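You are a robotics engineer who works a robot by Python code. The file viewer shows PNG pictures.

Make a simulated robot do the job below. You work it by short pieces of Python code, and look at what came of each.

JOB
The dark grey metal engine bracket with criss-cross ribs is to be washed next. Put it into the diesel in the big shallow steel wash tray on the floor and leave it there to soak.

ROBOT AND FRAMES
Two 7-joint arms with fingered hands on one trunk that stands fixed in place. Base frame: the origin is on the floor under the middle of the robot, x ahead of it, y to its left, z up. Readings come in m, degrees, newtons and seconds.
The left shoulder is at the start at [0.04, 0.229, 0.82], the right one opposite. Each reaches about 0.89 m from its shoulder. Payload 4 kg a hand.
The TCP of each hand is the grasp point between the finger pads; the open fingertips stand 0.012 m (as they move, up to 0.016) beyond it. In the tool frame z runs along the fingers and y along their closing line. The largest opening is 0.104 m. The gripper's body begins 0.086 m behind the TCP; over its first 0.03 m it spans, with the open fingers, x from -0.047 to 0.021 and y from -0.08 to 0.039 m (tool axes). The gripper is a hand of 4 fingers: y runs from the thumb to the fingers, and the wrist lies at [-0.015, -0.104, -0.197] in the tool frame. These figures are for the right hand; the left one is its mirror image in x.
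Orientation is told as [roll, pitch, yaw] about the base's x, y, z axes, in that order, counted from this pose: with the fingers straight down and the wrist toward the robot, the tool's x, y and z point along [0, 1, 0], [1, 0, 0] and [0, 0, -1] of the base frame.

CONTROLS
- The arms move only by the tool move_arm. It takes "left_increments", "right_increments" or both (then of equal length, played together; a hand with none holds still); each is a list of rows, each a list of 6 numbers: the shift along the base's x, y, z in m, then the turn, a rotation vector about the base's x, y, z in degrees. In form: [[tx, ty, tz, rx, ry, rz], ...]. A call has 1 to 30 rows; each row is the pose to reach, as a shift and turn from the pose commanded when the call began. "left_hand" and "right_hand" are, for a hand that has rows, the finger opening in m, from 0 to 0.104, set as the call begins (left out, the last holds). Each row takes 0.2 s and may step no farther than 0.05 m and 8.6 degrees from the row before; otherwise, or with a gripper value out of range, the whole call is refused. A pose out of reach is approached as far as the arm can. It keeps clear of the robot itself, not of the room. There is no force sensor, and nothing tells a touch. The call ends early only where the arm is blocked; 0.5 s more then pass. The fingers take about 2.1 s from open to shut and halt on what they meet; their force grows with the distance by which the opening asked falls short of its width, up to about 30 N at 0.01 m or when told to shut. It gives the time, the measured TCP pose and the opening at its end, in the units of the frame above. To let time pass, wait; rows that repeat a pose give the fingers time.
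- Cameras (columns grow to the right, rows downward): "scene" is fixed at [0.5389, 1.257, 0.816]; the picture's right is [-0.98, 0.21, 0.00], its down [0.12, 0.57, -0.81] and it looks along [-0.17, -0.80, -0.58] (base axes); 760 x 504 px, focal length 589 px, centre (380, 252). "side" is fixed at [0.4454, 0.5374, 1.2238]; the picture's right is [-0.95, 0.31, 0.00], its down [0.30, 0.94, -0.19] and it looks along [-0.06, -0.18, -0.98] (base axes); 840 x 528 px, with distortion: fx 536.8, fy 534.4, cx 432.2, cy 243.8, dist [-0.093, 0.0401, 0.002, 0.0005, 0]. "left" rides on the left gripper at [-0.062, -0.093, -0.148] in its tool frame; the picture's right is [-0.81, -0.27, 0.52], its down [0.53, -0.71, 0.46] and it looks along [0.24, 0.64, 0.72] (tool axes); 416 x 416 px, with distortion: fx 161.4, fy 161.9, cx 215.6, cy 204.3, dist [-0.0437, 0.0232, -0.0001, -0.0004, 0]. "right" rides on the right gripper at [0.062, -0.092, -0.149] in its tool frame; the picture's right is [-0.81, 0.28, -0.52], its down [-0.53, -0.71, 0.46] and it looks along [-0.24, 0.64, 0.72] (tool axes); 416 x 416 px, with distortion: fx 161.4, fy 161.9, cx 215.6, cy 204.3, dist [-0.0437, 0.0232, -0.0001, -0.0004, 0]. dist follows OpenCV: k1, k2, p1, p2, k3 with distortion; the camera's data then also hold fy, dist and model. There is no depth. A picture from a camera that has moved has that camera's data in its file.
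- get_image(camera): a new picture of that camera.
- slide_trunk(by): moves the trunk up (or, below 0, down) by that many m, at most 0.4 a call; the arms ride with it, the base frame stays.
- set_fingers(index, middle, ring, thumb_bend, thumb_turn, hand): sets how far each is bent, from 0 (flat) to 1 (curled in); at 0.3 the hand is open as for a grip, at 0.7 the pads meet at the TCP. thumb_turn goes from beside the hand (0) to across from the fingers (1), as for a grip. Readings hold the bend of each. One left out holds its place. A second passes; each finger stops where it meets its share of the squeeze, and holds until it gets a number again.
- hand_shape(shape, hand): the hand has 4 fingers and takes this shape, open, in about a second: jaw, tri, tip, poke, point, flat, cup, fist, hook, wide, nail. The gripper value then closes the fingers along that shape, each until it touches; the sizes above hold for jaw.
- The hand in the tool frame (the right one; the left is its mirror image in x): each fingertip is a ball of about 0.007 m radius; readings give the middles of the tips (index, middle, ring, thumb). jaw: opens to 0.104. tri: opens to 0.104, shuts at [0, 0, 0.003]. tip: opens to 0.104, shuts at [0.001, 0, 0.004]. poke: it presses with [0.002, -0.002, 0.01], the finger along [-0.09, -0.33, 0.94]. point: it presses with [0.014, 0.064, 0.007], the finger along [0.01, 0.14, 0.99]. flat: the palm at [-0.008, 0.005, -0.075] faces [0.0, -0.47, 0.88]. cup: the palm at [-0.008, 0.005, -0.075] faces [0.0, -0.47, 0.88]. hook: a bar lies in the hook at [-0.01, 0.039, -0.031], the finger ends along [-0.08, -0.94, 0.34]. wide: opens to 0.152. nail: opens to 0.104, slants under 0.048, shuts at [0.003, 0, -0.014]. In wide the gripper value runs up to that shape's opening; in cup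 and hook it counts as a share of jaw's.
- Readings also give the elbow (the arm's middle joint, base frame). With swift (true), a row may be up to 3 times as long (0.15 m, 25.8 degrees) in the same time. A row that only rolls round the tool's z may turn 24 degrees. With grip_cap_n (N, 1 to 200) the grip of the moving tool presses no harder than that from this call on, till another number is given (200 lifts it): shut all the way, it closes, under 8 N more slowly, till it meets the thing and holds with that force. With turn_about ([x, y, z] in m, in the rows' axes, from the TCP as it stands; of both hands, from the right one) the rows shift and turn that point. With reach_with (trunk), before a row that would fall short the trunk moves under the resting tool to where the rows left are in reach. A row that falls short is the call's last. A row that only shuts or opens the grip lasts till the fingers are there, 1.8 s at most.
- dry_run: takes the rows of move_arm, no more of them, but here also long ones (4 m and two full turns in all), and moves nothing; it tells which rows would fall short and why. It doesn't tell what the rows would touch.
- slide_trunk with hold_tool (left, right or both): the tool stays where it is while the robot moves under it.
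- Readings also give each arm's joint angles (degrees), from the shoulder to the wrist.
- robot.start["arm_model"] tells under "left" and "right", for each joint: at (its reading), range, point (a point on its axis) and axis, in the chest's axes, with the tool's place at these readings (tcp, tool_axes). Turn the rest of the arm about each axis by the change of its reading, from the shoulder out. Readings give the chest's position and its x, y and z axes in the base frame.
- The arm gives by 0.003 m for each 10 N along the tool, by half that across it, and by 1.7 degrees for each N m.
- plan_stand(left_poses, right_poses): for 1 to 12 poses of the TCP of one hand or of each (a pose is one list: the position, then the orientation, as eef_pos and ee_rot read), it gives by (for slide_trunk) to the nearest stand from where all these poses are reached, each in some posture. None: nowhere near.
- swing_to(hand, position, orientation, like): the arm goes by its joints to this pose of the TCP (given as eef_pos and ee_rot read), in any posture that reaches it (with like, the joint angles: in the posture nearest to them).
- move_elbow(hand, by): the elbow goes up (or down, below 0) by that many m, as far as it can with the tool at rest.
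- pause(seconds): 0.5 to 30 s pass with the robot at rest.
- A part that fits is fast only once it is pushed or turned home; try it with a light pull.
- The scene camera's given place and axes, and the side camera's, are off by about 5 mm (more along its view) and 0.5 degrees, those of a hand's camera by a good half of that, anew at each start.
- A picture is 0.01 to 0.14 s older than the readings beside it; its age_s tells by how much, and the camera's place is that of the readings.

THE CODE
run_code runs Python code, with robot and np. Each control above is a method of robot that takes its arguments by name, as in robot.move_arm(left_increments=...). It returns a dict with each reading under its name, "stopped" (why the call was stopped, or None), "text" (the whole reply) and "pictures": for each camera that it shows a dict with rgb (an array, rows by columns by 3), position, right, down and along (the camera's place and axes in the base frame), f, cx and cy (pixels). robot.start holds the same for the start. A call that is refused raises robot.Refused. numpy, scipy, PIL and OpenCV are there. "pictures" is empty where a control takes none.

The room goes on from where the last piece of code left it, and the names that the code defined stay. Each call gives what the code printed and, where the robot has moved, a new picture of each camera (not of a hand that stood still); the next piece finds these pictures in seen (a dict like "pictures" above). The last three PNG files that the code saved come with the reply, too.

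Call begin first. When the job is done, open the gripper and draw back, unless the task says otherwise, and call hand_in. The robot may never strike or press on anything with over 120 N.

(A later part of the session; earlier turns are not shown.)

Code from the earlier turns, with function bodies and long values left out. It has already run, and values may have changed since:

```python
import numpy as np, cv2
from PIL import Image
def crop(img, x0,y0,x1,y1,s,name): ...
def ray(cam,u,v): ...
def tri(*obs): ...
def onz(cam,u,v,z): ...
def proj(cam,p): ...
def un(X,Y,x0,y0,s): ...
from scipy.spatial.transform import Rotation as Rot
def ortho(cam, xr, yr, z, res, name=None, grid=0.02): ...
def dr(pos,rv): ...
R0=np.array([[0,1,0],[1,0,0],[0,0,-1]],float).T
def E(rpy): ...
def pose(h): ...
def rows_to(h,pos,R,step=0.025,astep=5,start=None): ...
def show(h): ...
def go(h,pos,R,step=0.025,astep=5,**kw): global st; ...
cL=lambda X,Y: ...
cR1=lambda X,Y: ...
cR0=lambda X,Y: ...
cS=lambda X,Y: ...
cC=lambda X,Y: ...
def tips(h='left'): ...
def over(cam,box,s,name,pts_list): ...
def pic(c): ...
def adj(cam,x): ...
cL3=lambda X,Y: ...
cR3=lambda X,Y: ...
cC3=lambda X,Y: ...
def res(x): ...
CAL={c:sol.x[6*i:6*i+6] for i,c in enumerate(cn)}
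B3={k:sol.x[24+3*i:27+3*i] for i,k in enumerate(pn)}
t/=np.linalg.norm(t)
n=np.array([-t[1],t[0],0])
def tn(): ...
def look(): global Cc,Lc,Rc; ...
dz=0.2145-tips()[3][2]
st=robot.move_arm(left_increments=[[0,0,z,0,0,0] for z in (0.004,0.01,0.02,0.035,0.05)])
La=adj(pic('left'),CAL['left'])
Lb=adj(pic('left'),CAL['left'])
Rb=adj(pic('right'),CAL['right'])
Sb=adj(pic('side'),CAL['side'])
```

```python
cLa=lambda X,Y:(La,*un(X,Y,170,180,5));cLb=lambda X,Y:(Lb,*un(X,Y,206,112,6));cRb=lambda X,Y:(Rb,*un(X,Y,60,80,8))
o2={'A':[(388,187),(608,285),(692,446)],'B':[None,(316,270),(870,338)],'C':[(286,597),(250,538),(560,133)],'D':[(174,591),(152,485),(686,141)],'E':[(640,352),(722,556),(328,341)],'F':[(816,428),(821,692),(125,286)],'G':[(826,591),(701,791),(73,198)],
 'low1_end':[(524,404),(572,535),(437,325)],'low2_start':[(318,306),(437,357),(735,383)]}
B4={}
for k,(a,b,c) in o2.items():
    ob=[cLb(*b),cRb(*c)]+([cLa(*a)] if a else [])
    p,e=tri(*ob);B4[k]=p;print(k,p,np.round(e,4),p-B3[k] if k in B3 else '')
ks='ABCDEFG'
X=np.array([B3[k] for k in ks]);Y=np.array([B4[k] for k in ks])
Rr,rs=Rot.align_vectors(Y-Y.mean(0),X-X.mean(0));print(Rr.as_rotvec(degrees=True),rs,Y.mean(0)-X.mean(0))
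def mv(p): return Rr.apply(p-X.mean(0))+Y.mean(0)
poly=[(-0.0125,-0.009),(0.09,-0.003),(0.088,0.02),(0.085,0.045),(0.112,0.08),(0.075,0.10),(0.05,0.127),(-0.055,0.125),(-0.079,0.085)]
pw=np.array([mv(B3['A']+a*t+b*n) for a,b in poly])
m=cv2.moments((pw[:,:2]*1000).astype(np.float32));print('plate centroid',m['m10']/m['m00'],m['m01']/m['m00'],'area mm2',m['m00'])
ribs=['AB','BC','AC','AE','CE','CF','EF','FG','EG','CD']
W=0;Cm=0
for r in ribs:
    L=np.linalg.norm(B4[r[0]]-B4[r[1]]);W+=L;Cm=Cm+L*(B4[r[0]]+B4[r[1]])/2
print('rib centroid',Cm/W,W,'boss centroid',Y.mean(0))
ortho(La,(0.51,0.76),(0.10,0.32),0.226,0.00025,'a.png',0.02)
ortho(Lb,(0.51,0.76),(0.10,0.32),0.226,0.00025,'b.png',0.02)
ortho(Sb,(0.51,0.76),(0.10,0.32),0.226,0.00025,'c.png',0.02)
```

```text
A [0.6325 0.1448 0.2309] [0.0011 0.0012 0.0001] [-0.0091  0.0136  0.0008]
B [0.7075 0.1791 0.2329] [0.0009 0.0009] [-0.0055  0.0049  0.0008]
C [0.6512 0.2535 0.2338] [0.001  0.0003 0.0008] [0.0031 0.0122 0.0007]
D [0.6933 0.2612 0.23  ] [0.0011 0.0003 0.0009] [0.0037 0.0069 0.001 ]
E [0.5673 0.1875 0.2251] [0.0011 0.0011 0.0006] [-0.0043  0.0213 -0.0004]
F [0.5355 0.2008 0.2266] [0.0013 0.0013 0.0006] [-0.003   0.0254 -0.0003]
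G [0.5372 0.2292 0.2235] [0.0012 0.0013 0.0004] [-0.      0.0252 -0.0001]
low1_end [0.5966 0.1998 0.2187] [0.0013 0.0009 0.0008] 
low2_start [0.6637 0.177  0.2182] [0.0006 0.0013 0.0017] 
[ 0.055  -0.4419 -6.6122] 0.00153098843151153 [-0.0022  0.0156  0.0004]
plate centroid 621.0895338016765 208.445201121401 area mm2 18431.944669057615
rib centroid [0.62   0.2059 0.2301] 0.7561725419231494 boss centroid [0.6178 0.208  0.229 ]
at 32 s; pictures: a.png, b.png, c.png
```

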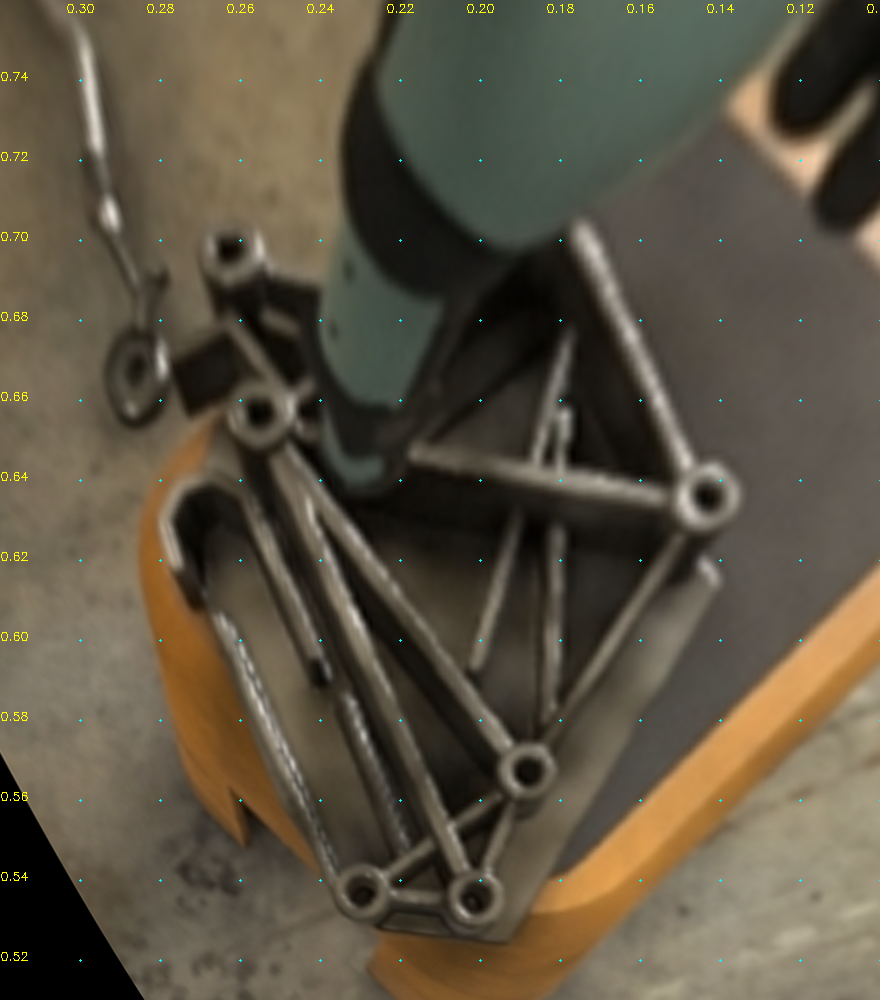

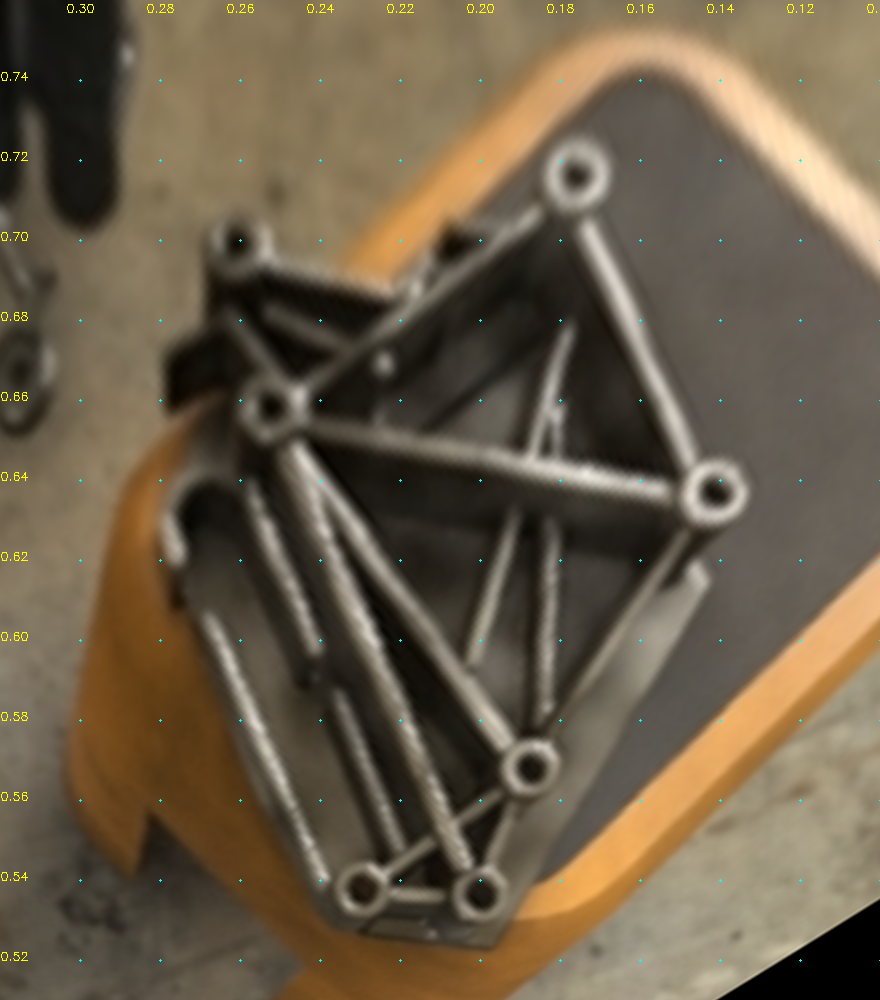

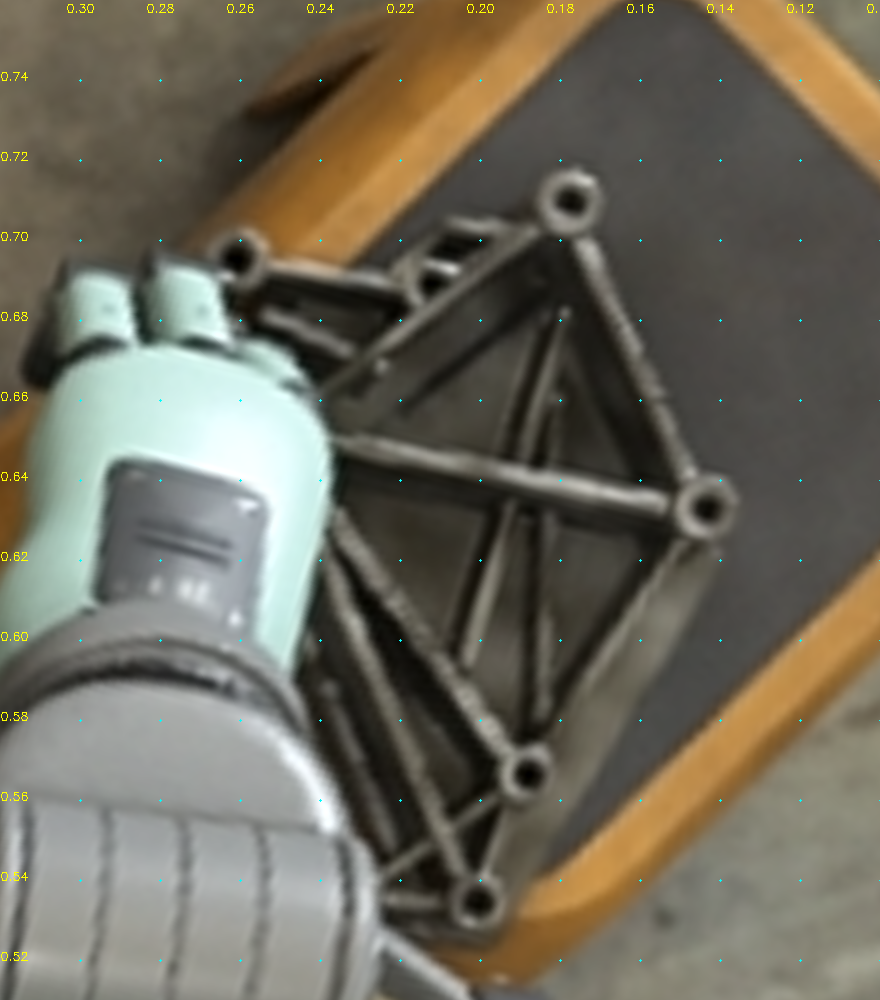

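```python
go('left',[0.56,0.50,0.34],E([0,0,0]))
ims=[];iml=[]
for shp in ('jaw','tri','tip'):
    st=robot.hand_shape(shape=shp,hand='left')
    st=robot.move_arm(left_increments=[[0]*6]*8,left_hand=0.022)
    print(shp,st['left_finger_gap'],st['left_bend'],st['left_fingertips'])
    c=adj(pic('scene'),CAL['scene']);u,v=proj(c,st['left_eef_pos'])[0].astype(int)
    ims.append(cv2.resize(c['rgb'][v-90:v+25,u-45:u+55],None,fx=5,fy=5,interpolation=cv2.INTER_CUBIC))
    l=pic('left');iml.append(cv2.resize(l['rgb'][140:310,130:280],None,fx=3.3,fy=3.3,interpolation=cv2.INTER_CUBIC))
Image.fromarray(np.hstack(ims)).save('a.png');Image.fromarray(np.hstack(iml)).save('b.png')
```

```text
left t 34.0 pos [0.5601, 0.4989, 0.3413] rot [-0.4, 0.2, 0.1] gap 0.082 stopped None 
  q [15.2, 41.6, -3.1, 75.8, 46.3, -55.2, -8.4] elbow [0.1397, 0.4563, 0.5544]
jaw 0.0207 [0.61, 0.61, 0.62, 0.62, 1.0] [[-0.0063, 0.0181, 0.0043], [0.0106, 0.0175, 0.004], [0.028, 0.0196, 0.0004], [-0.0009, -0.0184, 0.0032]]
tri 0.0207 [0.61, 0.61, 0.95, 0.62, 1.0] [[-0.0098, 0.0181, 0.004], [0.0085, 0.0176, 0.0043], [0.0257, -0.0072, -0.0552], [-0.0007, -0.0193, 0.0032]]
tip 0.0198 [0.61, 0.93, 0.95, 0.62, 1.0] [[0.0004, 0.0169, 0.0033], [0.0086, -0.0041, -0.0474], [0.0257, -0.0072, -0.0552], [-0.0002, -0.0198, 0.003]]
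at 47 s; pictures: scene, left, side, a.png, b.png
```

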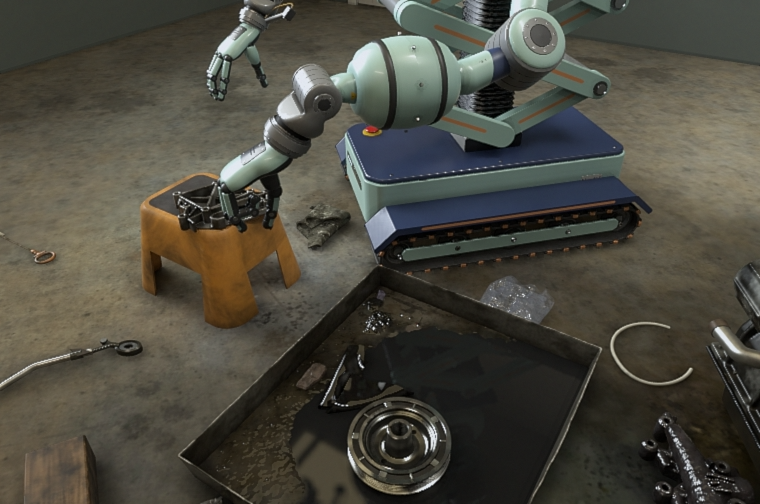

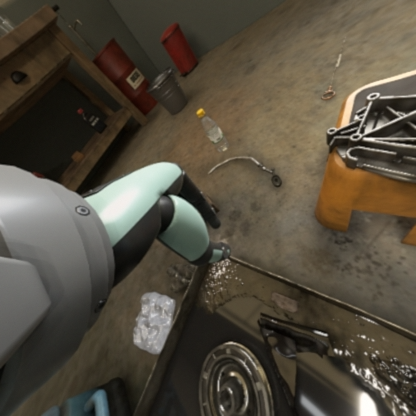

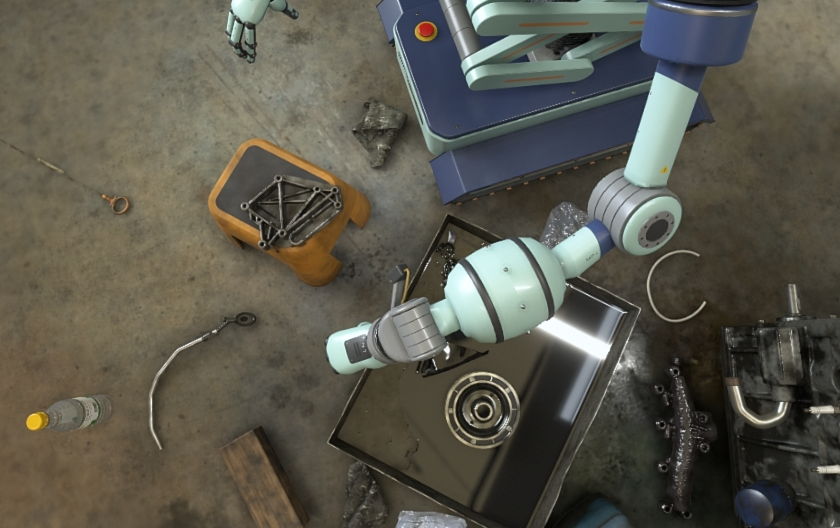

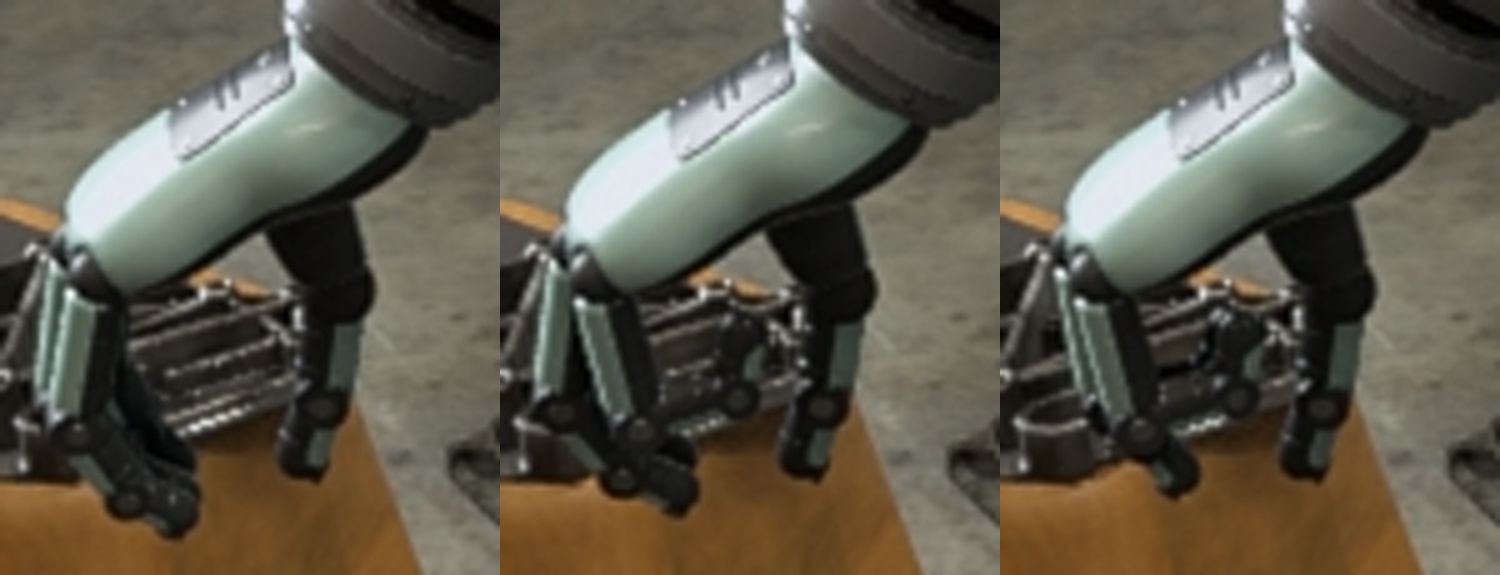

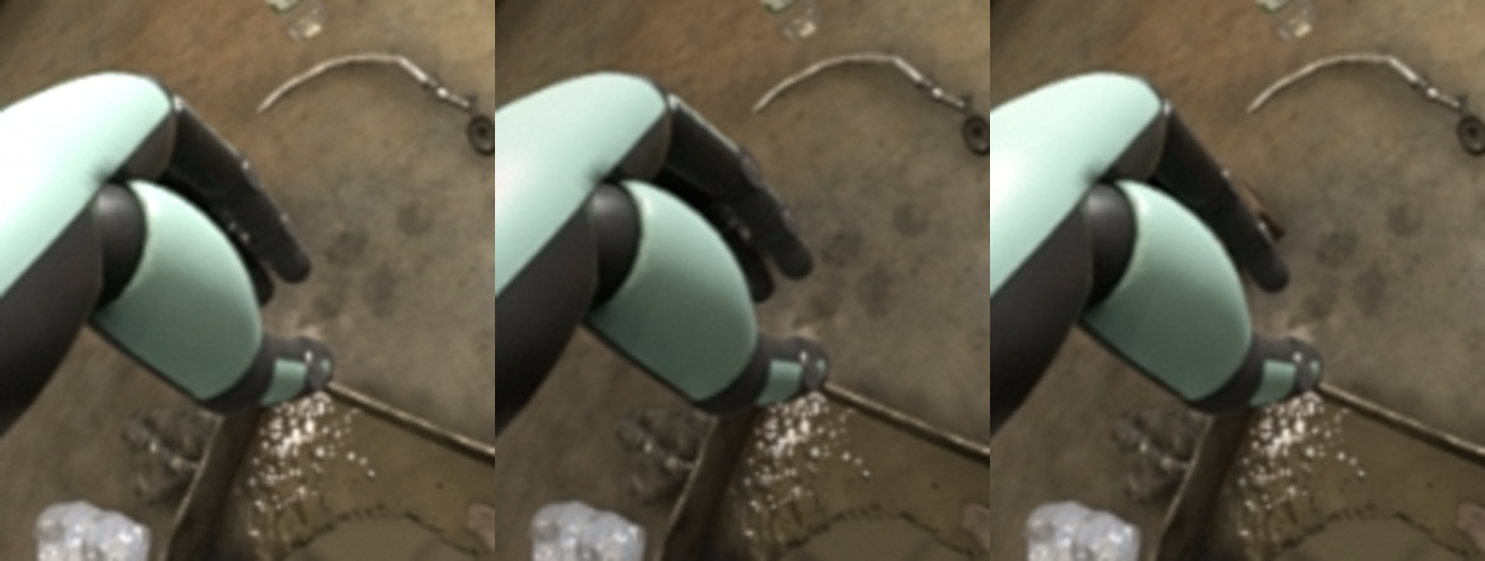

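```python
yawb=Rr.as_rotvec(degrees=True)[2]
Rz=Rot.from_euler('z',yawb,degrees=True)
t0_,n0_=t.copy(),n.copy()
t=Rz.apply(t0_);n=Rz.apply(n0_)
BN={k:Rz.apply(p-X.mean(0))+Y.mean(0) for k,p in B3.items() if k not in ('t1','t2','t3','wh')}
A=BN['A'].copy()
ang=np.degrees(np.arctan2(t[1],t[0]));print(ang)
def grot(yaw,pitch,roll): return E([0,0,yaw])*E([roll,0,0])*E([0,-pitch,0])
Rg=grot(ang-90+2,9,8)
print(Rg.as_euler('xyz',degrees=True))
st=robot.hand_shape(shape='tri',hand='left')
st=robot.move_arm(left_increments=[[0]*6]*6,left_hand=0.032)
ft=np.array(st['left_fingertips']);print(st['left_finger_gap'],ft)
off=(Rg.as_matrix()@R0@ft.T).T
thumb=A+0.014*t+0.1138*n;thumb[2]=0.2128
G=thumb-off[3];print('G',G)
for p in G+off: print(round((p-A)@t,4),round((p-A)@n,4),round(p[2],4))
go('left',[0.60,0.30,0.33],E([0,0,-25]))
go('left',[G[0],G[1],0.262],Rg)
print(robot.dry_run(left_increments=rows_to('left',G-[0,0,0.004],Rg))['text'])
tn()
def look(extra=None):
    global Lc,Rc,Cc
    Lc=adj(pic('left'),CAL['left']);Rc=adj(pic('right'),CAL['right']);Cc=adj(pic('scene'),CAL['scene'])
    ov=[(tips()[[0,1,3]],(255,0,0)),([BN[k] for k in 'ABCDEFG']+[BN['Uend']],(0,255,0))]
    if extra is not None: ov.append((extra,(255,255,0)))
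    over(Lc,(170,140,360,330),5,'a.png',ov)
    over(Rc,(60,50,190,170),7,'b.png',ov)
    over(Cc,(160,130,290,240),7,'c.png',ov)
look((G+off)[[0,1,3]])
```

```text
24.387594061830256
[  8.0984  -8.9117 -64.8752]
0.0313 [[-0.0085  0.0235  0.0038]
 [ 0.0091  0.0228  0.0039]
 [ 0.0257 -0.0072 -0.0552]
 [ 0.0003 -0.0236  0.0033]]
G [0.607  0.2333 0.2196]
0.006 0.0669 0.2184
0.0234 0.0682 0.2206
0.031 0.1073 0.2761
0.014 0.1138 0.2128
left t 52.7 pos [0.5993, 0.2996, 0.3293] rot [0.3, 0.1, -25.3] gap 0.0313 stopped None 
  q [24.0, 30.4, -18.3, 79.1, 45.1, -58.7, -18.1] elbow [0.1896, 0.397, 0.5332]
left t 55.1 pos [0.6072, 0.2329, 0.2617] rot [7.9, -9.2, -64.4] gap 0.0313 stopped None 
  q [30.6, 22.9, -22.7, 54.0, 75.9, -54.9, -82.1] elbow [0.2282, 0.3492, 0.5302]
every row is in reach
left fingertips at the last pose, as now bent (base frame): [[0.61, 0.21, 0.214], [0.626, 0.218, 0.217], [0.616, 0.256, 0.272], [0.598, 0.256, 0.209]]
  tip 0.0062 0.0664 0.2606
  tip 0.0236 0.0678 0.2628
  tip 0.0311 0.1073 0.318
  tip 0.0138 0.1133 0.2547
at 55 s; pictures: scene, left, side, a.png, b.png, c.png
```

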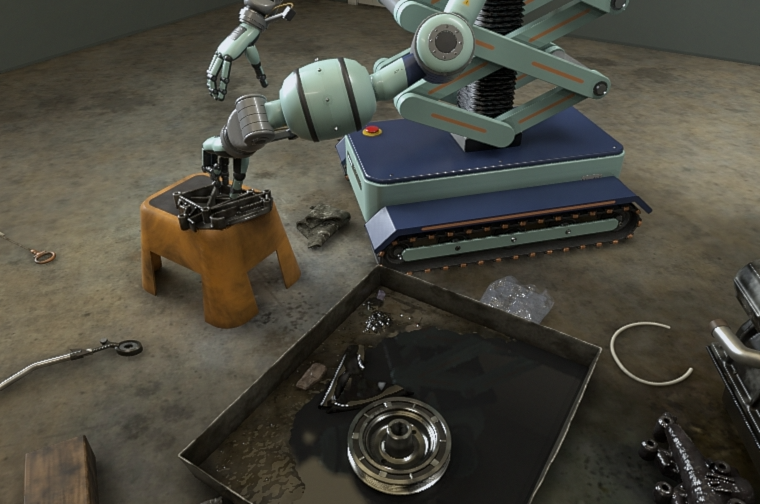

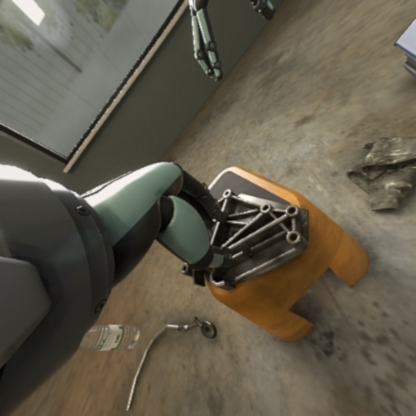

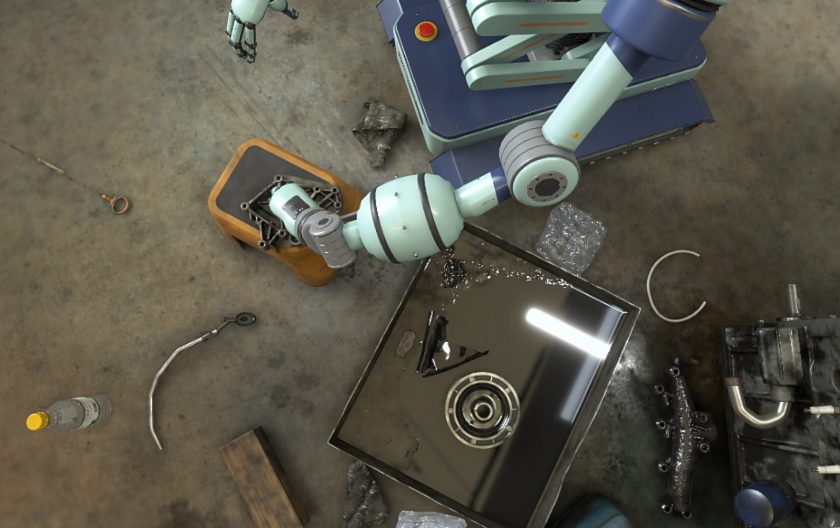

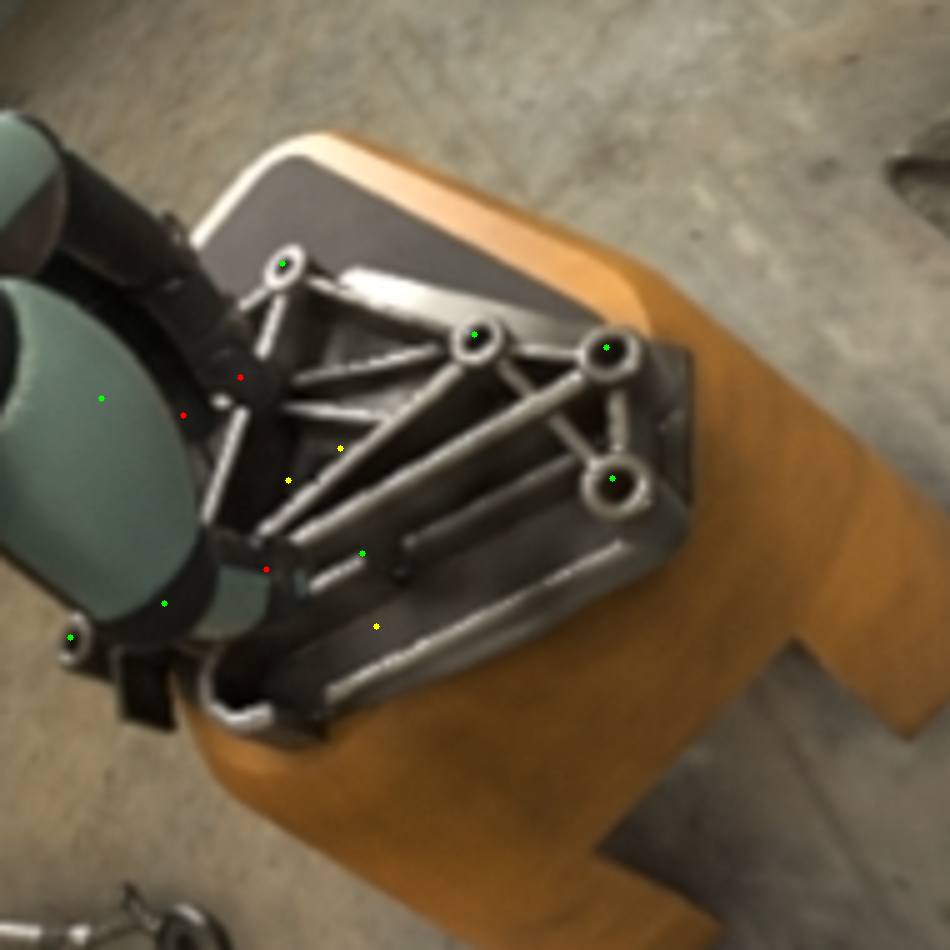

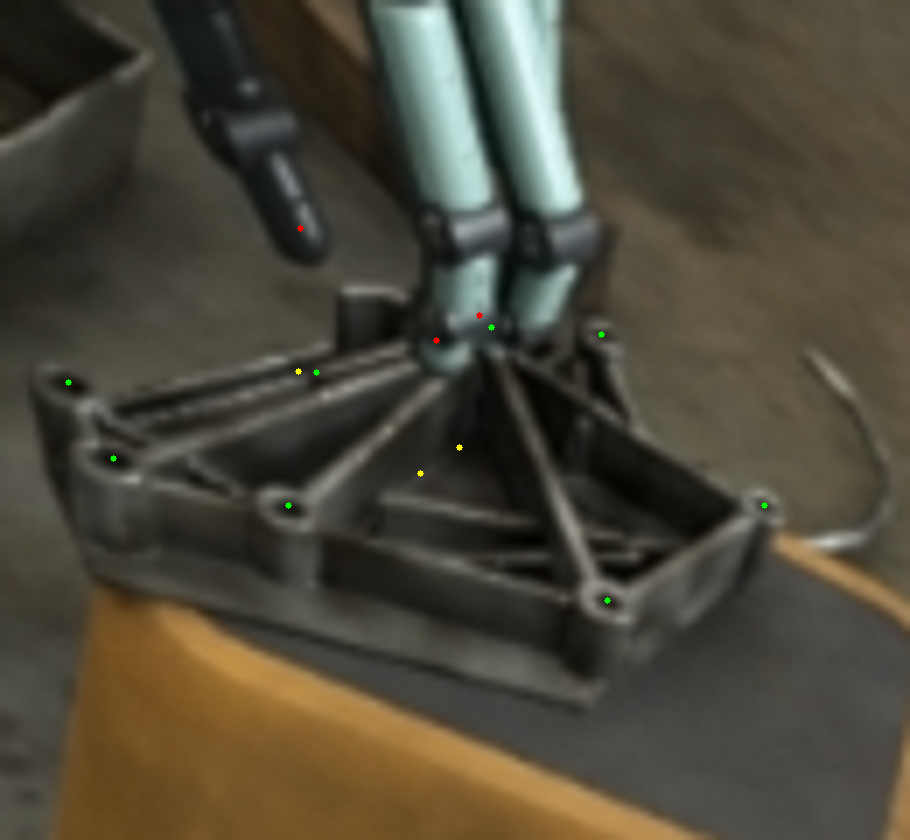

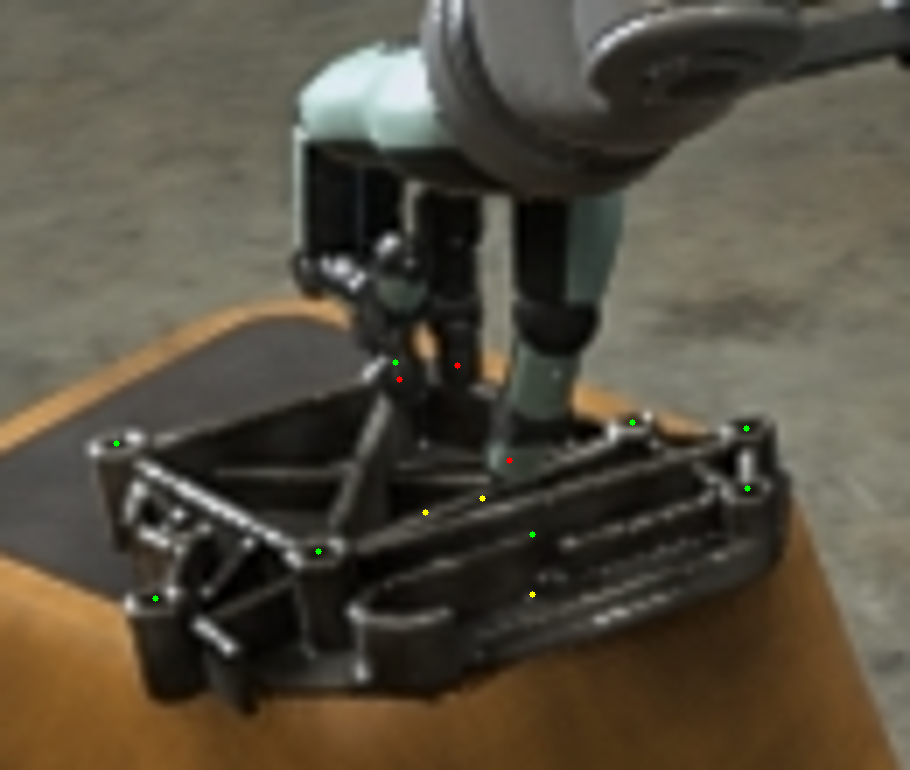

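```python
st=robot.move_arm(left_increments=[[0]*6]*3,left_hand=0.0348)
ft=np.array(st['left_fingertips']);print(st['left_finger_gap'],ft)
off=(Rg.as_matrix()@R0@ft.T).T
thumb=A+0.016*t+0.1142*n;thumb[2]=0.2128
G=thumb-off[3];print('G',G)
for p in G+off: print(round((p-A)@t,4),round((p-A)@n,4),round(p[2],4))
go('left',[G[0],G[1],0.240],Rg,step=0.008);tn()
go('left',[G[0],G[1],0.229],Rg,step=0.004);tn()
look((G+off)[[0,1,3]])
```

```text
0.0343 [[-0.0077  0.0247  0.0036]
 [ 0.0086  0.0257  0.0037]
 [ 0.0257 -0.0072 -0.0552]
 [ 0.0005 -0.0253  0.0029]]
G [0.6093 0.2328 0.2195]
0.0086 0.0644 0.2187
0.0248 0.064 0.221
0.0329 0.106 0.2759
0.016 0.1142 0.2128
left t 56.8 pos [0.6097, 0.2337, 0.2391] rot [8.4, -9.1, -65.2] gap 0.0343 stopped None 
  q [32.3, 20.5, -22.1, 46.5, 77.5, -53.9, -89.1] elbow [0.2374, 0.3399, 0.5332]
  tip 0.0093 0.0651 0.2384
  tip 0.0254 0.0646 0.2408
  tip 0.0334 0.1067 0.2956
  tip 0.0169 0.1148 0.2323
left t 57.9 pos [0.6095, 0.2317, 0.2297] rot [7.6, -8.7, -64.7] gap 0.0343 stopped None 
  q [33.2, 19.5, -22.0, 43.2, 77.6, -53.3, -90.6] elbow [0.2446, 0.3304, 0.5352]
  tip 0.0084 0.0633 0.2289
  tip 0.0246 0.0629 0.2311
  tip 0.0331 0.1047 0.2861
  tip 0.0156 0.1131 0.2231
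at 58 s; pictures: scene, left, side, a.png, b.png, c.png
```

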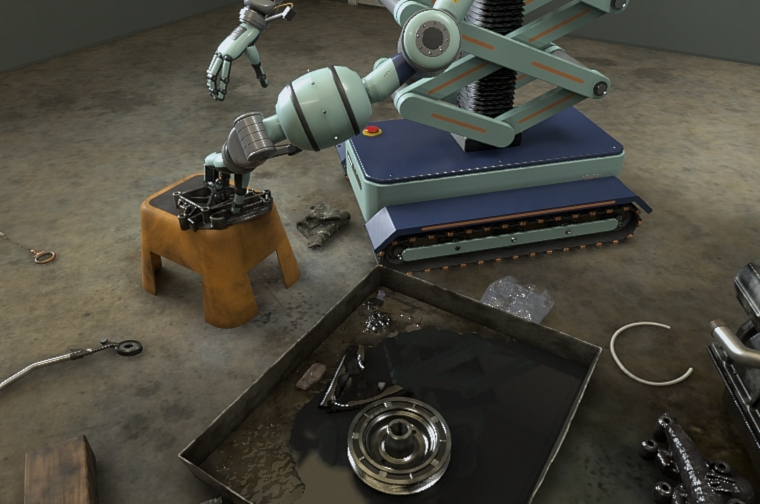

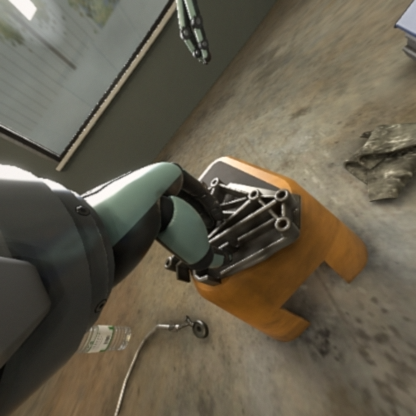

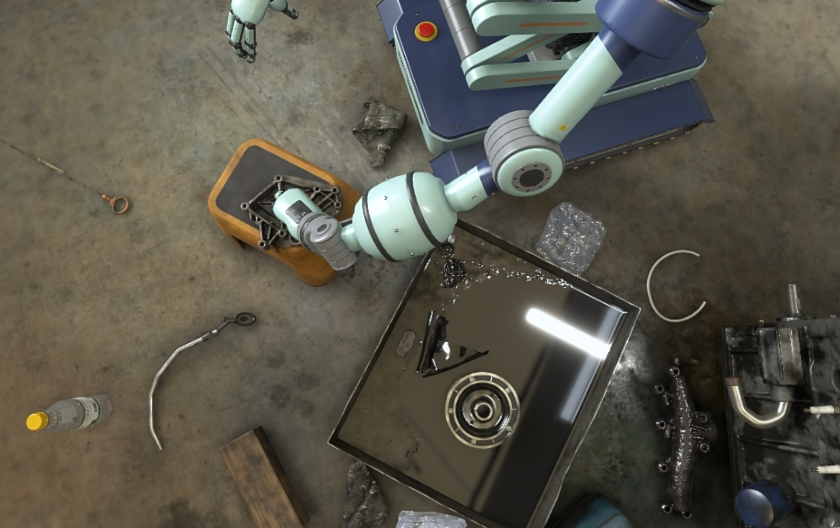

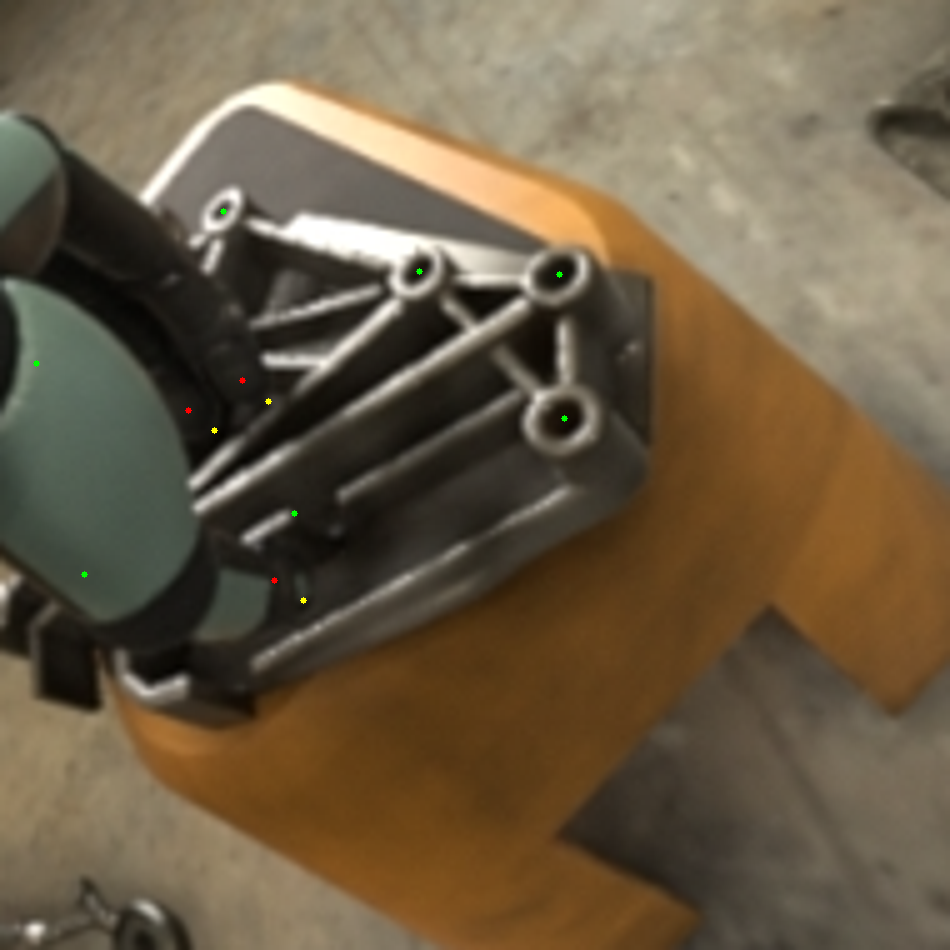

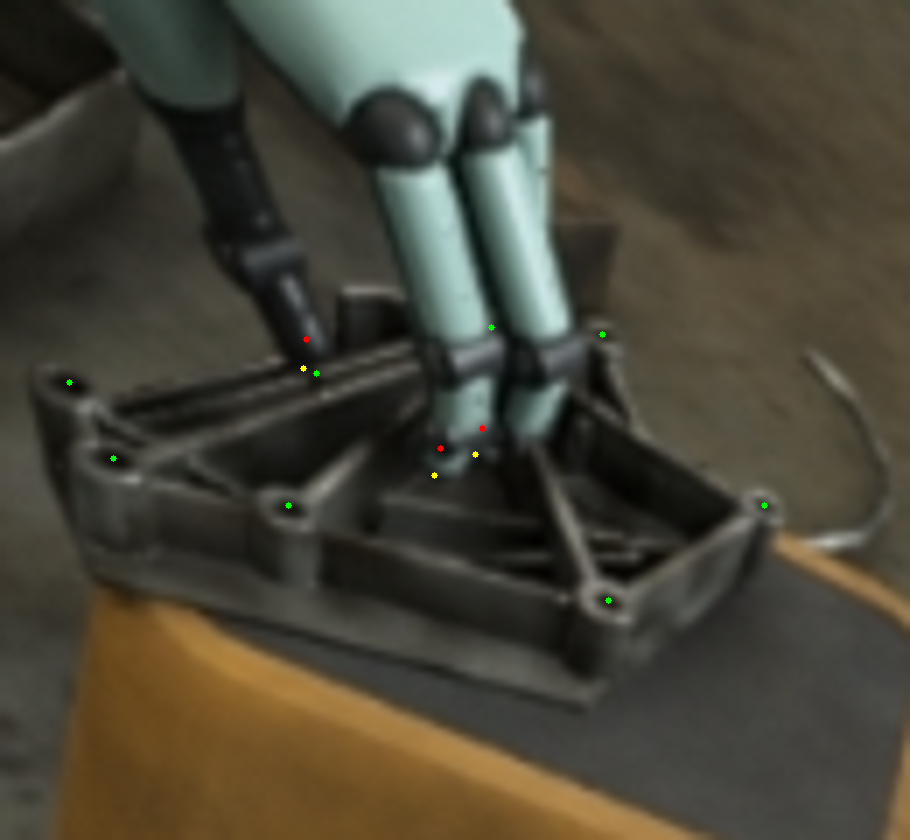

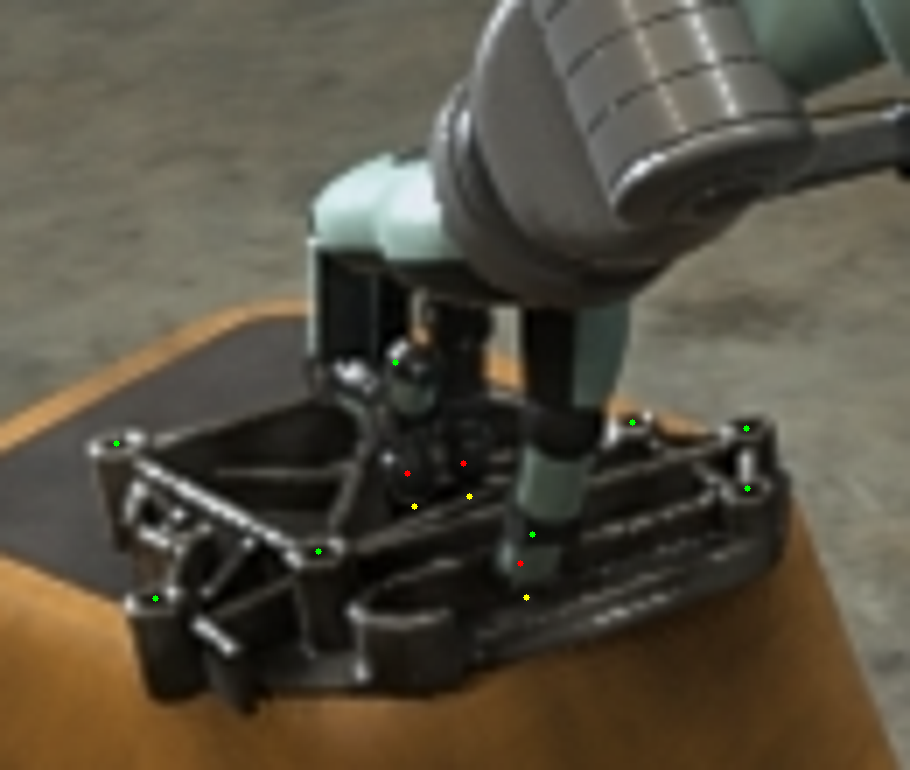

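```python
def rel(d,nrows=3,rv=(0,0,0),hold=0,**kw):
    global st
    d=np.array(d,float);rv=np.array(rv,float)
    rows=[list(d*i/nrows)+list(rv*i/nrows) for i in range(1,nrows+1)]
    rows+=[rows[-1]]*hold
    st=robot.move_arm(left_increments=rows,**kw);show('left')
rel(0.0012*n-0.0008*t+[0,0,-0.005]);tn()
rel([0,0,-0.005]);tn()
look()
```

```text
left t 59.0 pos [0.6079, 0.2352, 0.2262] rot [7.6, -8.7, -64.7] gap 0.0343 stopped None 
  q [32.9, 19.4, -21.8, 42.7, 77.9, -53.1, -91.4] elbow [0.2408, 0.3306, 0.5342]
  tip 0.0084 0.0671 0.2254
  tip 0.0246 0.0667 0.2276
  tip 0.0331 0.1086 0.2826
  tip 0.0156 0.117 0.2196
left t 60.1 pos [0.6063, 0.2334, 0.2213] rot [7.6, -8.7, -64.7] gap 0.0336 stopped None 
  q [33.5, 18.8, -21.6, 40.7, 78.3, -52.9, -92.9] elbow [0.2454, 0.3286, 0.5386]
  tip 0.0062 0.0662 0.2205
  tip 0.0224 0.0657 0.2227
  tip 0.0309 0.1076 0.2777
  tip 0.0134 0.1135 0.2152
at 60 s; pictures: scene, left, side, a.png, b.png, c.png
```

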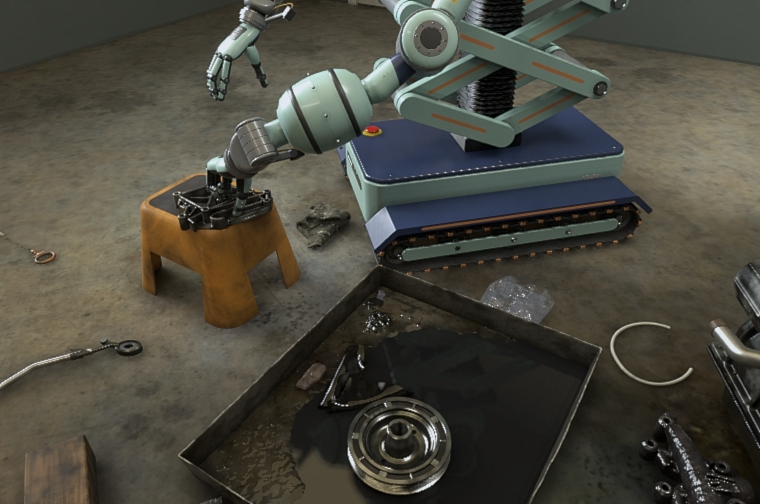

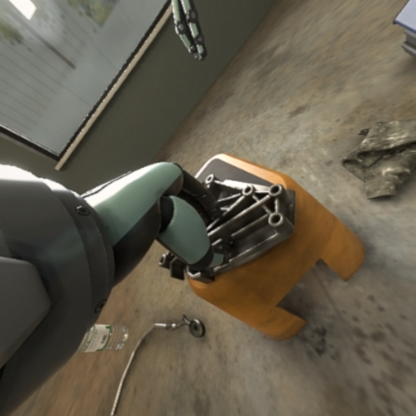

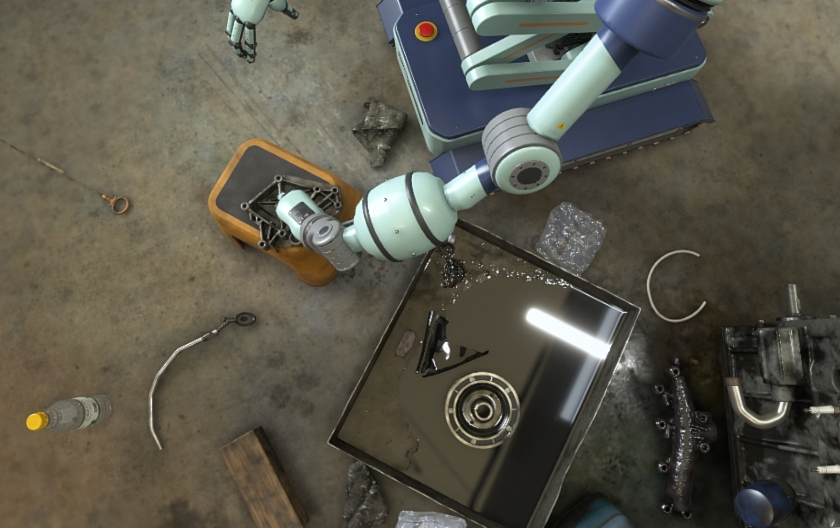

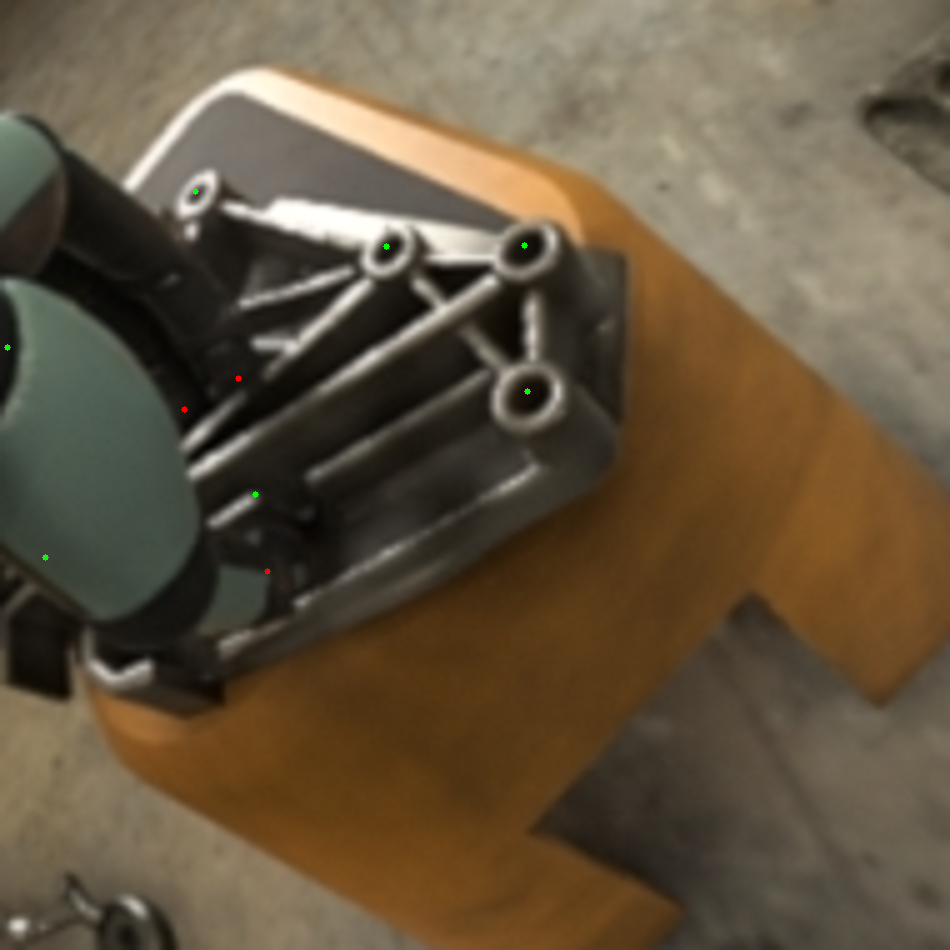

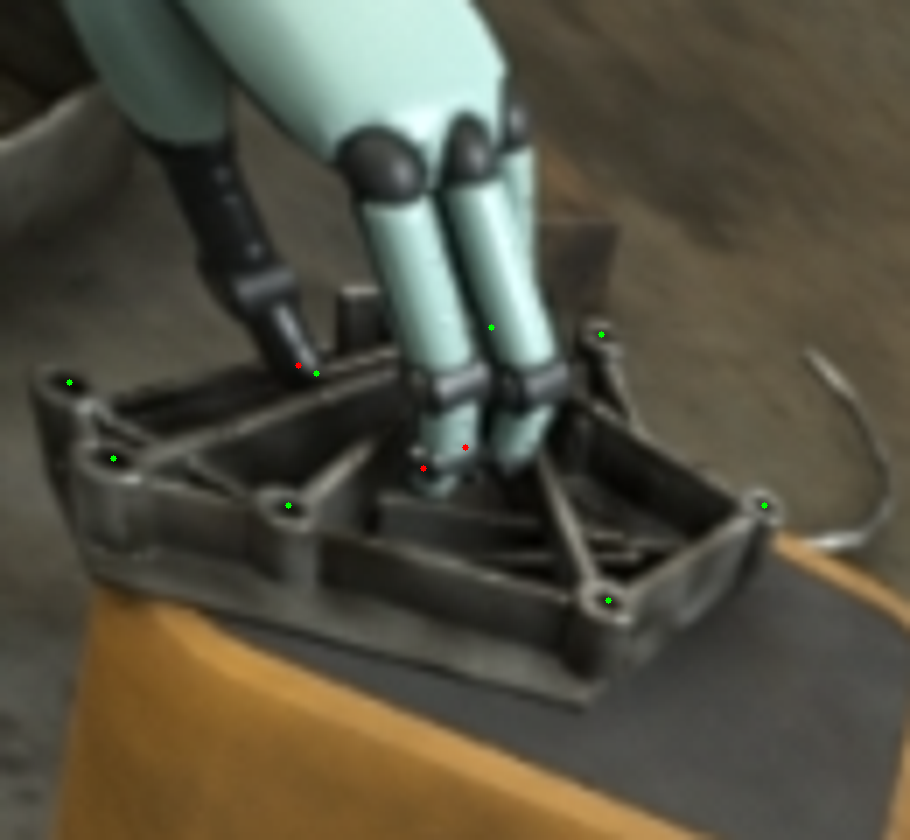

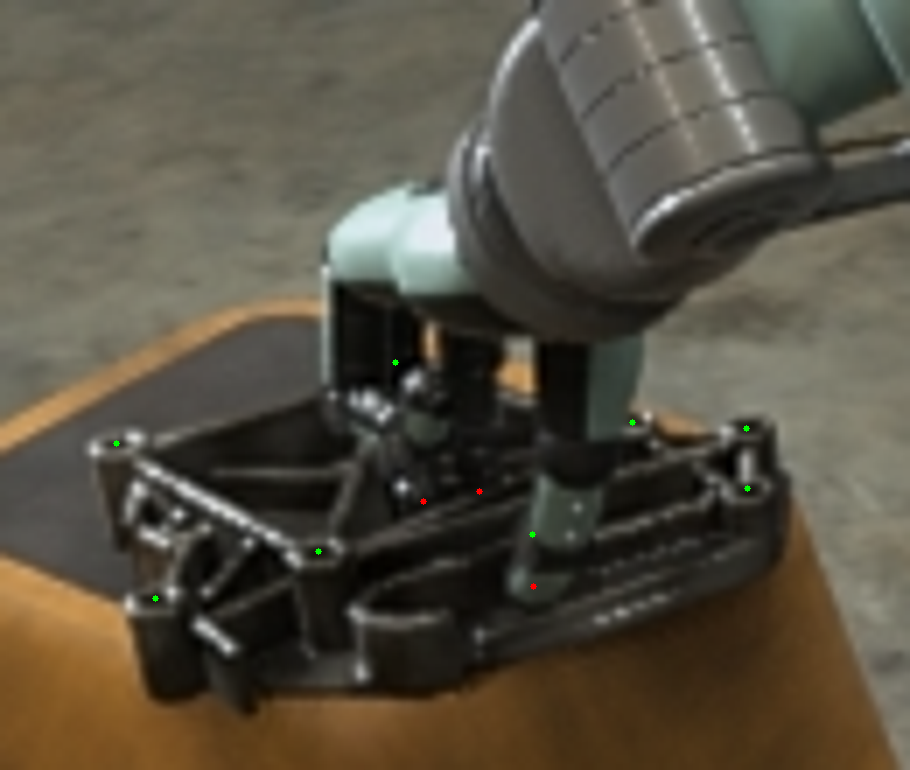

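```python
rel([0,0,0],nrows=3,left_hand=0.030);tn()
rel([0,0,-0.0025]);tn()
rel([0,0,0],nrows=6,left_hand=0.0);tn();print(st['left_bend'])
st=robot.pause(seconds=0.8);show('left');tn();print(st['left_bend'])
look()
```

```text
left t 61.0 pos [0.6062, 0.2339, 0.2213] rot [7.7, -8.7, -64.7] gap 0.0288 stopped None 
  q [33.3, 18.9, -21.6, 41.2, 78.1, -52.8, -92.6] elbow [0.2427, 0.3333, 0.5365]
  tip 0.0063 0.0695 0.2191
  tip 0.0221 0.0705 0.2222
  tip 0.0309 0.1081 0.2777
  tip 0.0131 0.1137 0.2149
left t 61.7 pos [0.6073, 0.2341, 0.2207] rot [7.7, -8.6, -64.7] gap 0.0303 stopped None 
  q [33.5, 18.7, -21.6, 40.7, 78.2, -52.8, -92.9] elbow [0.2465, 0.3273, 0.5345]
  tip 0.0074 0.0692 0.2185
  tip 0.0232 0.0702 0.2216
  tip 0.032 0.1077 0.2771
  tip 0.0146 0.114 0.2153
left t 63.4 pos [0.6083, 0.2346, 0.2191] rot [7.8, -8.6, -64.4] gap 0.0173 stopped None 
  q [33.6, 18.7, -21.4, 40.2, 78.4, -52.6, -93.3] elbow [0.2444, 0.3279, 0.5373]
  tip 0.0082 0.0734 0.2173
  tip 0.0215 0.0769 0.218
  tip 0.031 0.1075 0.2853
  tip 0.0142 0.1076 0.2139
[0.62, 0.64, 1.0, 0.61, 1.0]
left t 64.2 pos [0.6083, 0.2347, 0.219] rot [7.8, -8.6, -64.4] gap 0.0173 stopped None 
  q [33.7, 18.6, -21.5, 40.1, 78.3, -52.6, -93.3] elbow [0.2477, 0.3273, 0.537]
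  tip 0.0066 0.0736 0.2163
  tip 0.0238 0.078 0.2185
  tip 0.0316 0.1059 0.2866
  tip 0.0141 0.1071 0.2143
[0.62, 0.64, 1.0, 0.61, 1.0]
at 64 s; pictures: scene, left, side, a.png, b.png, c.png
```

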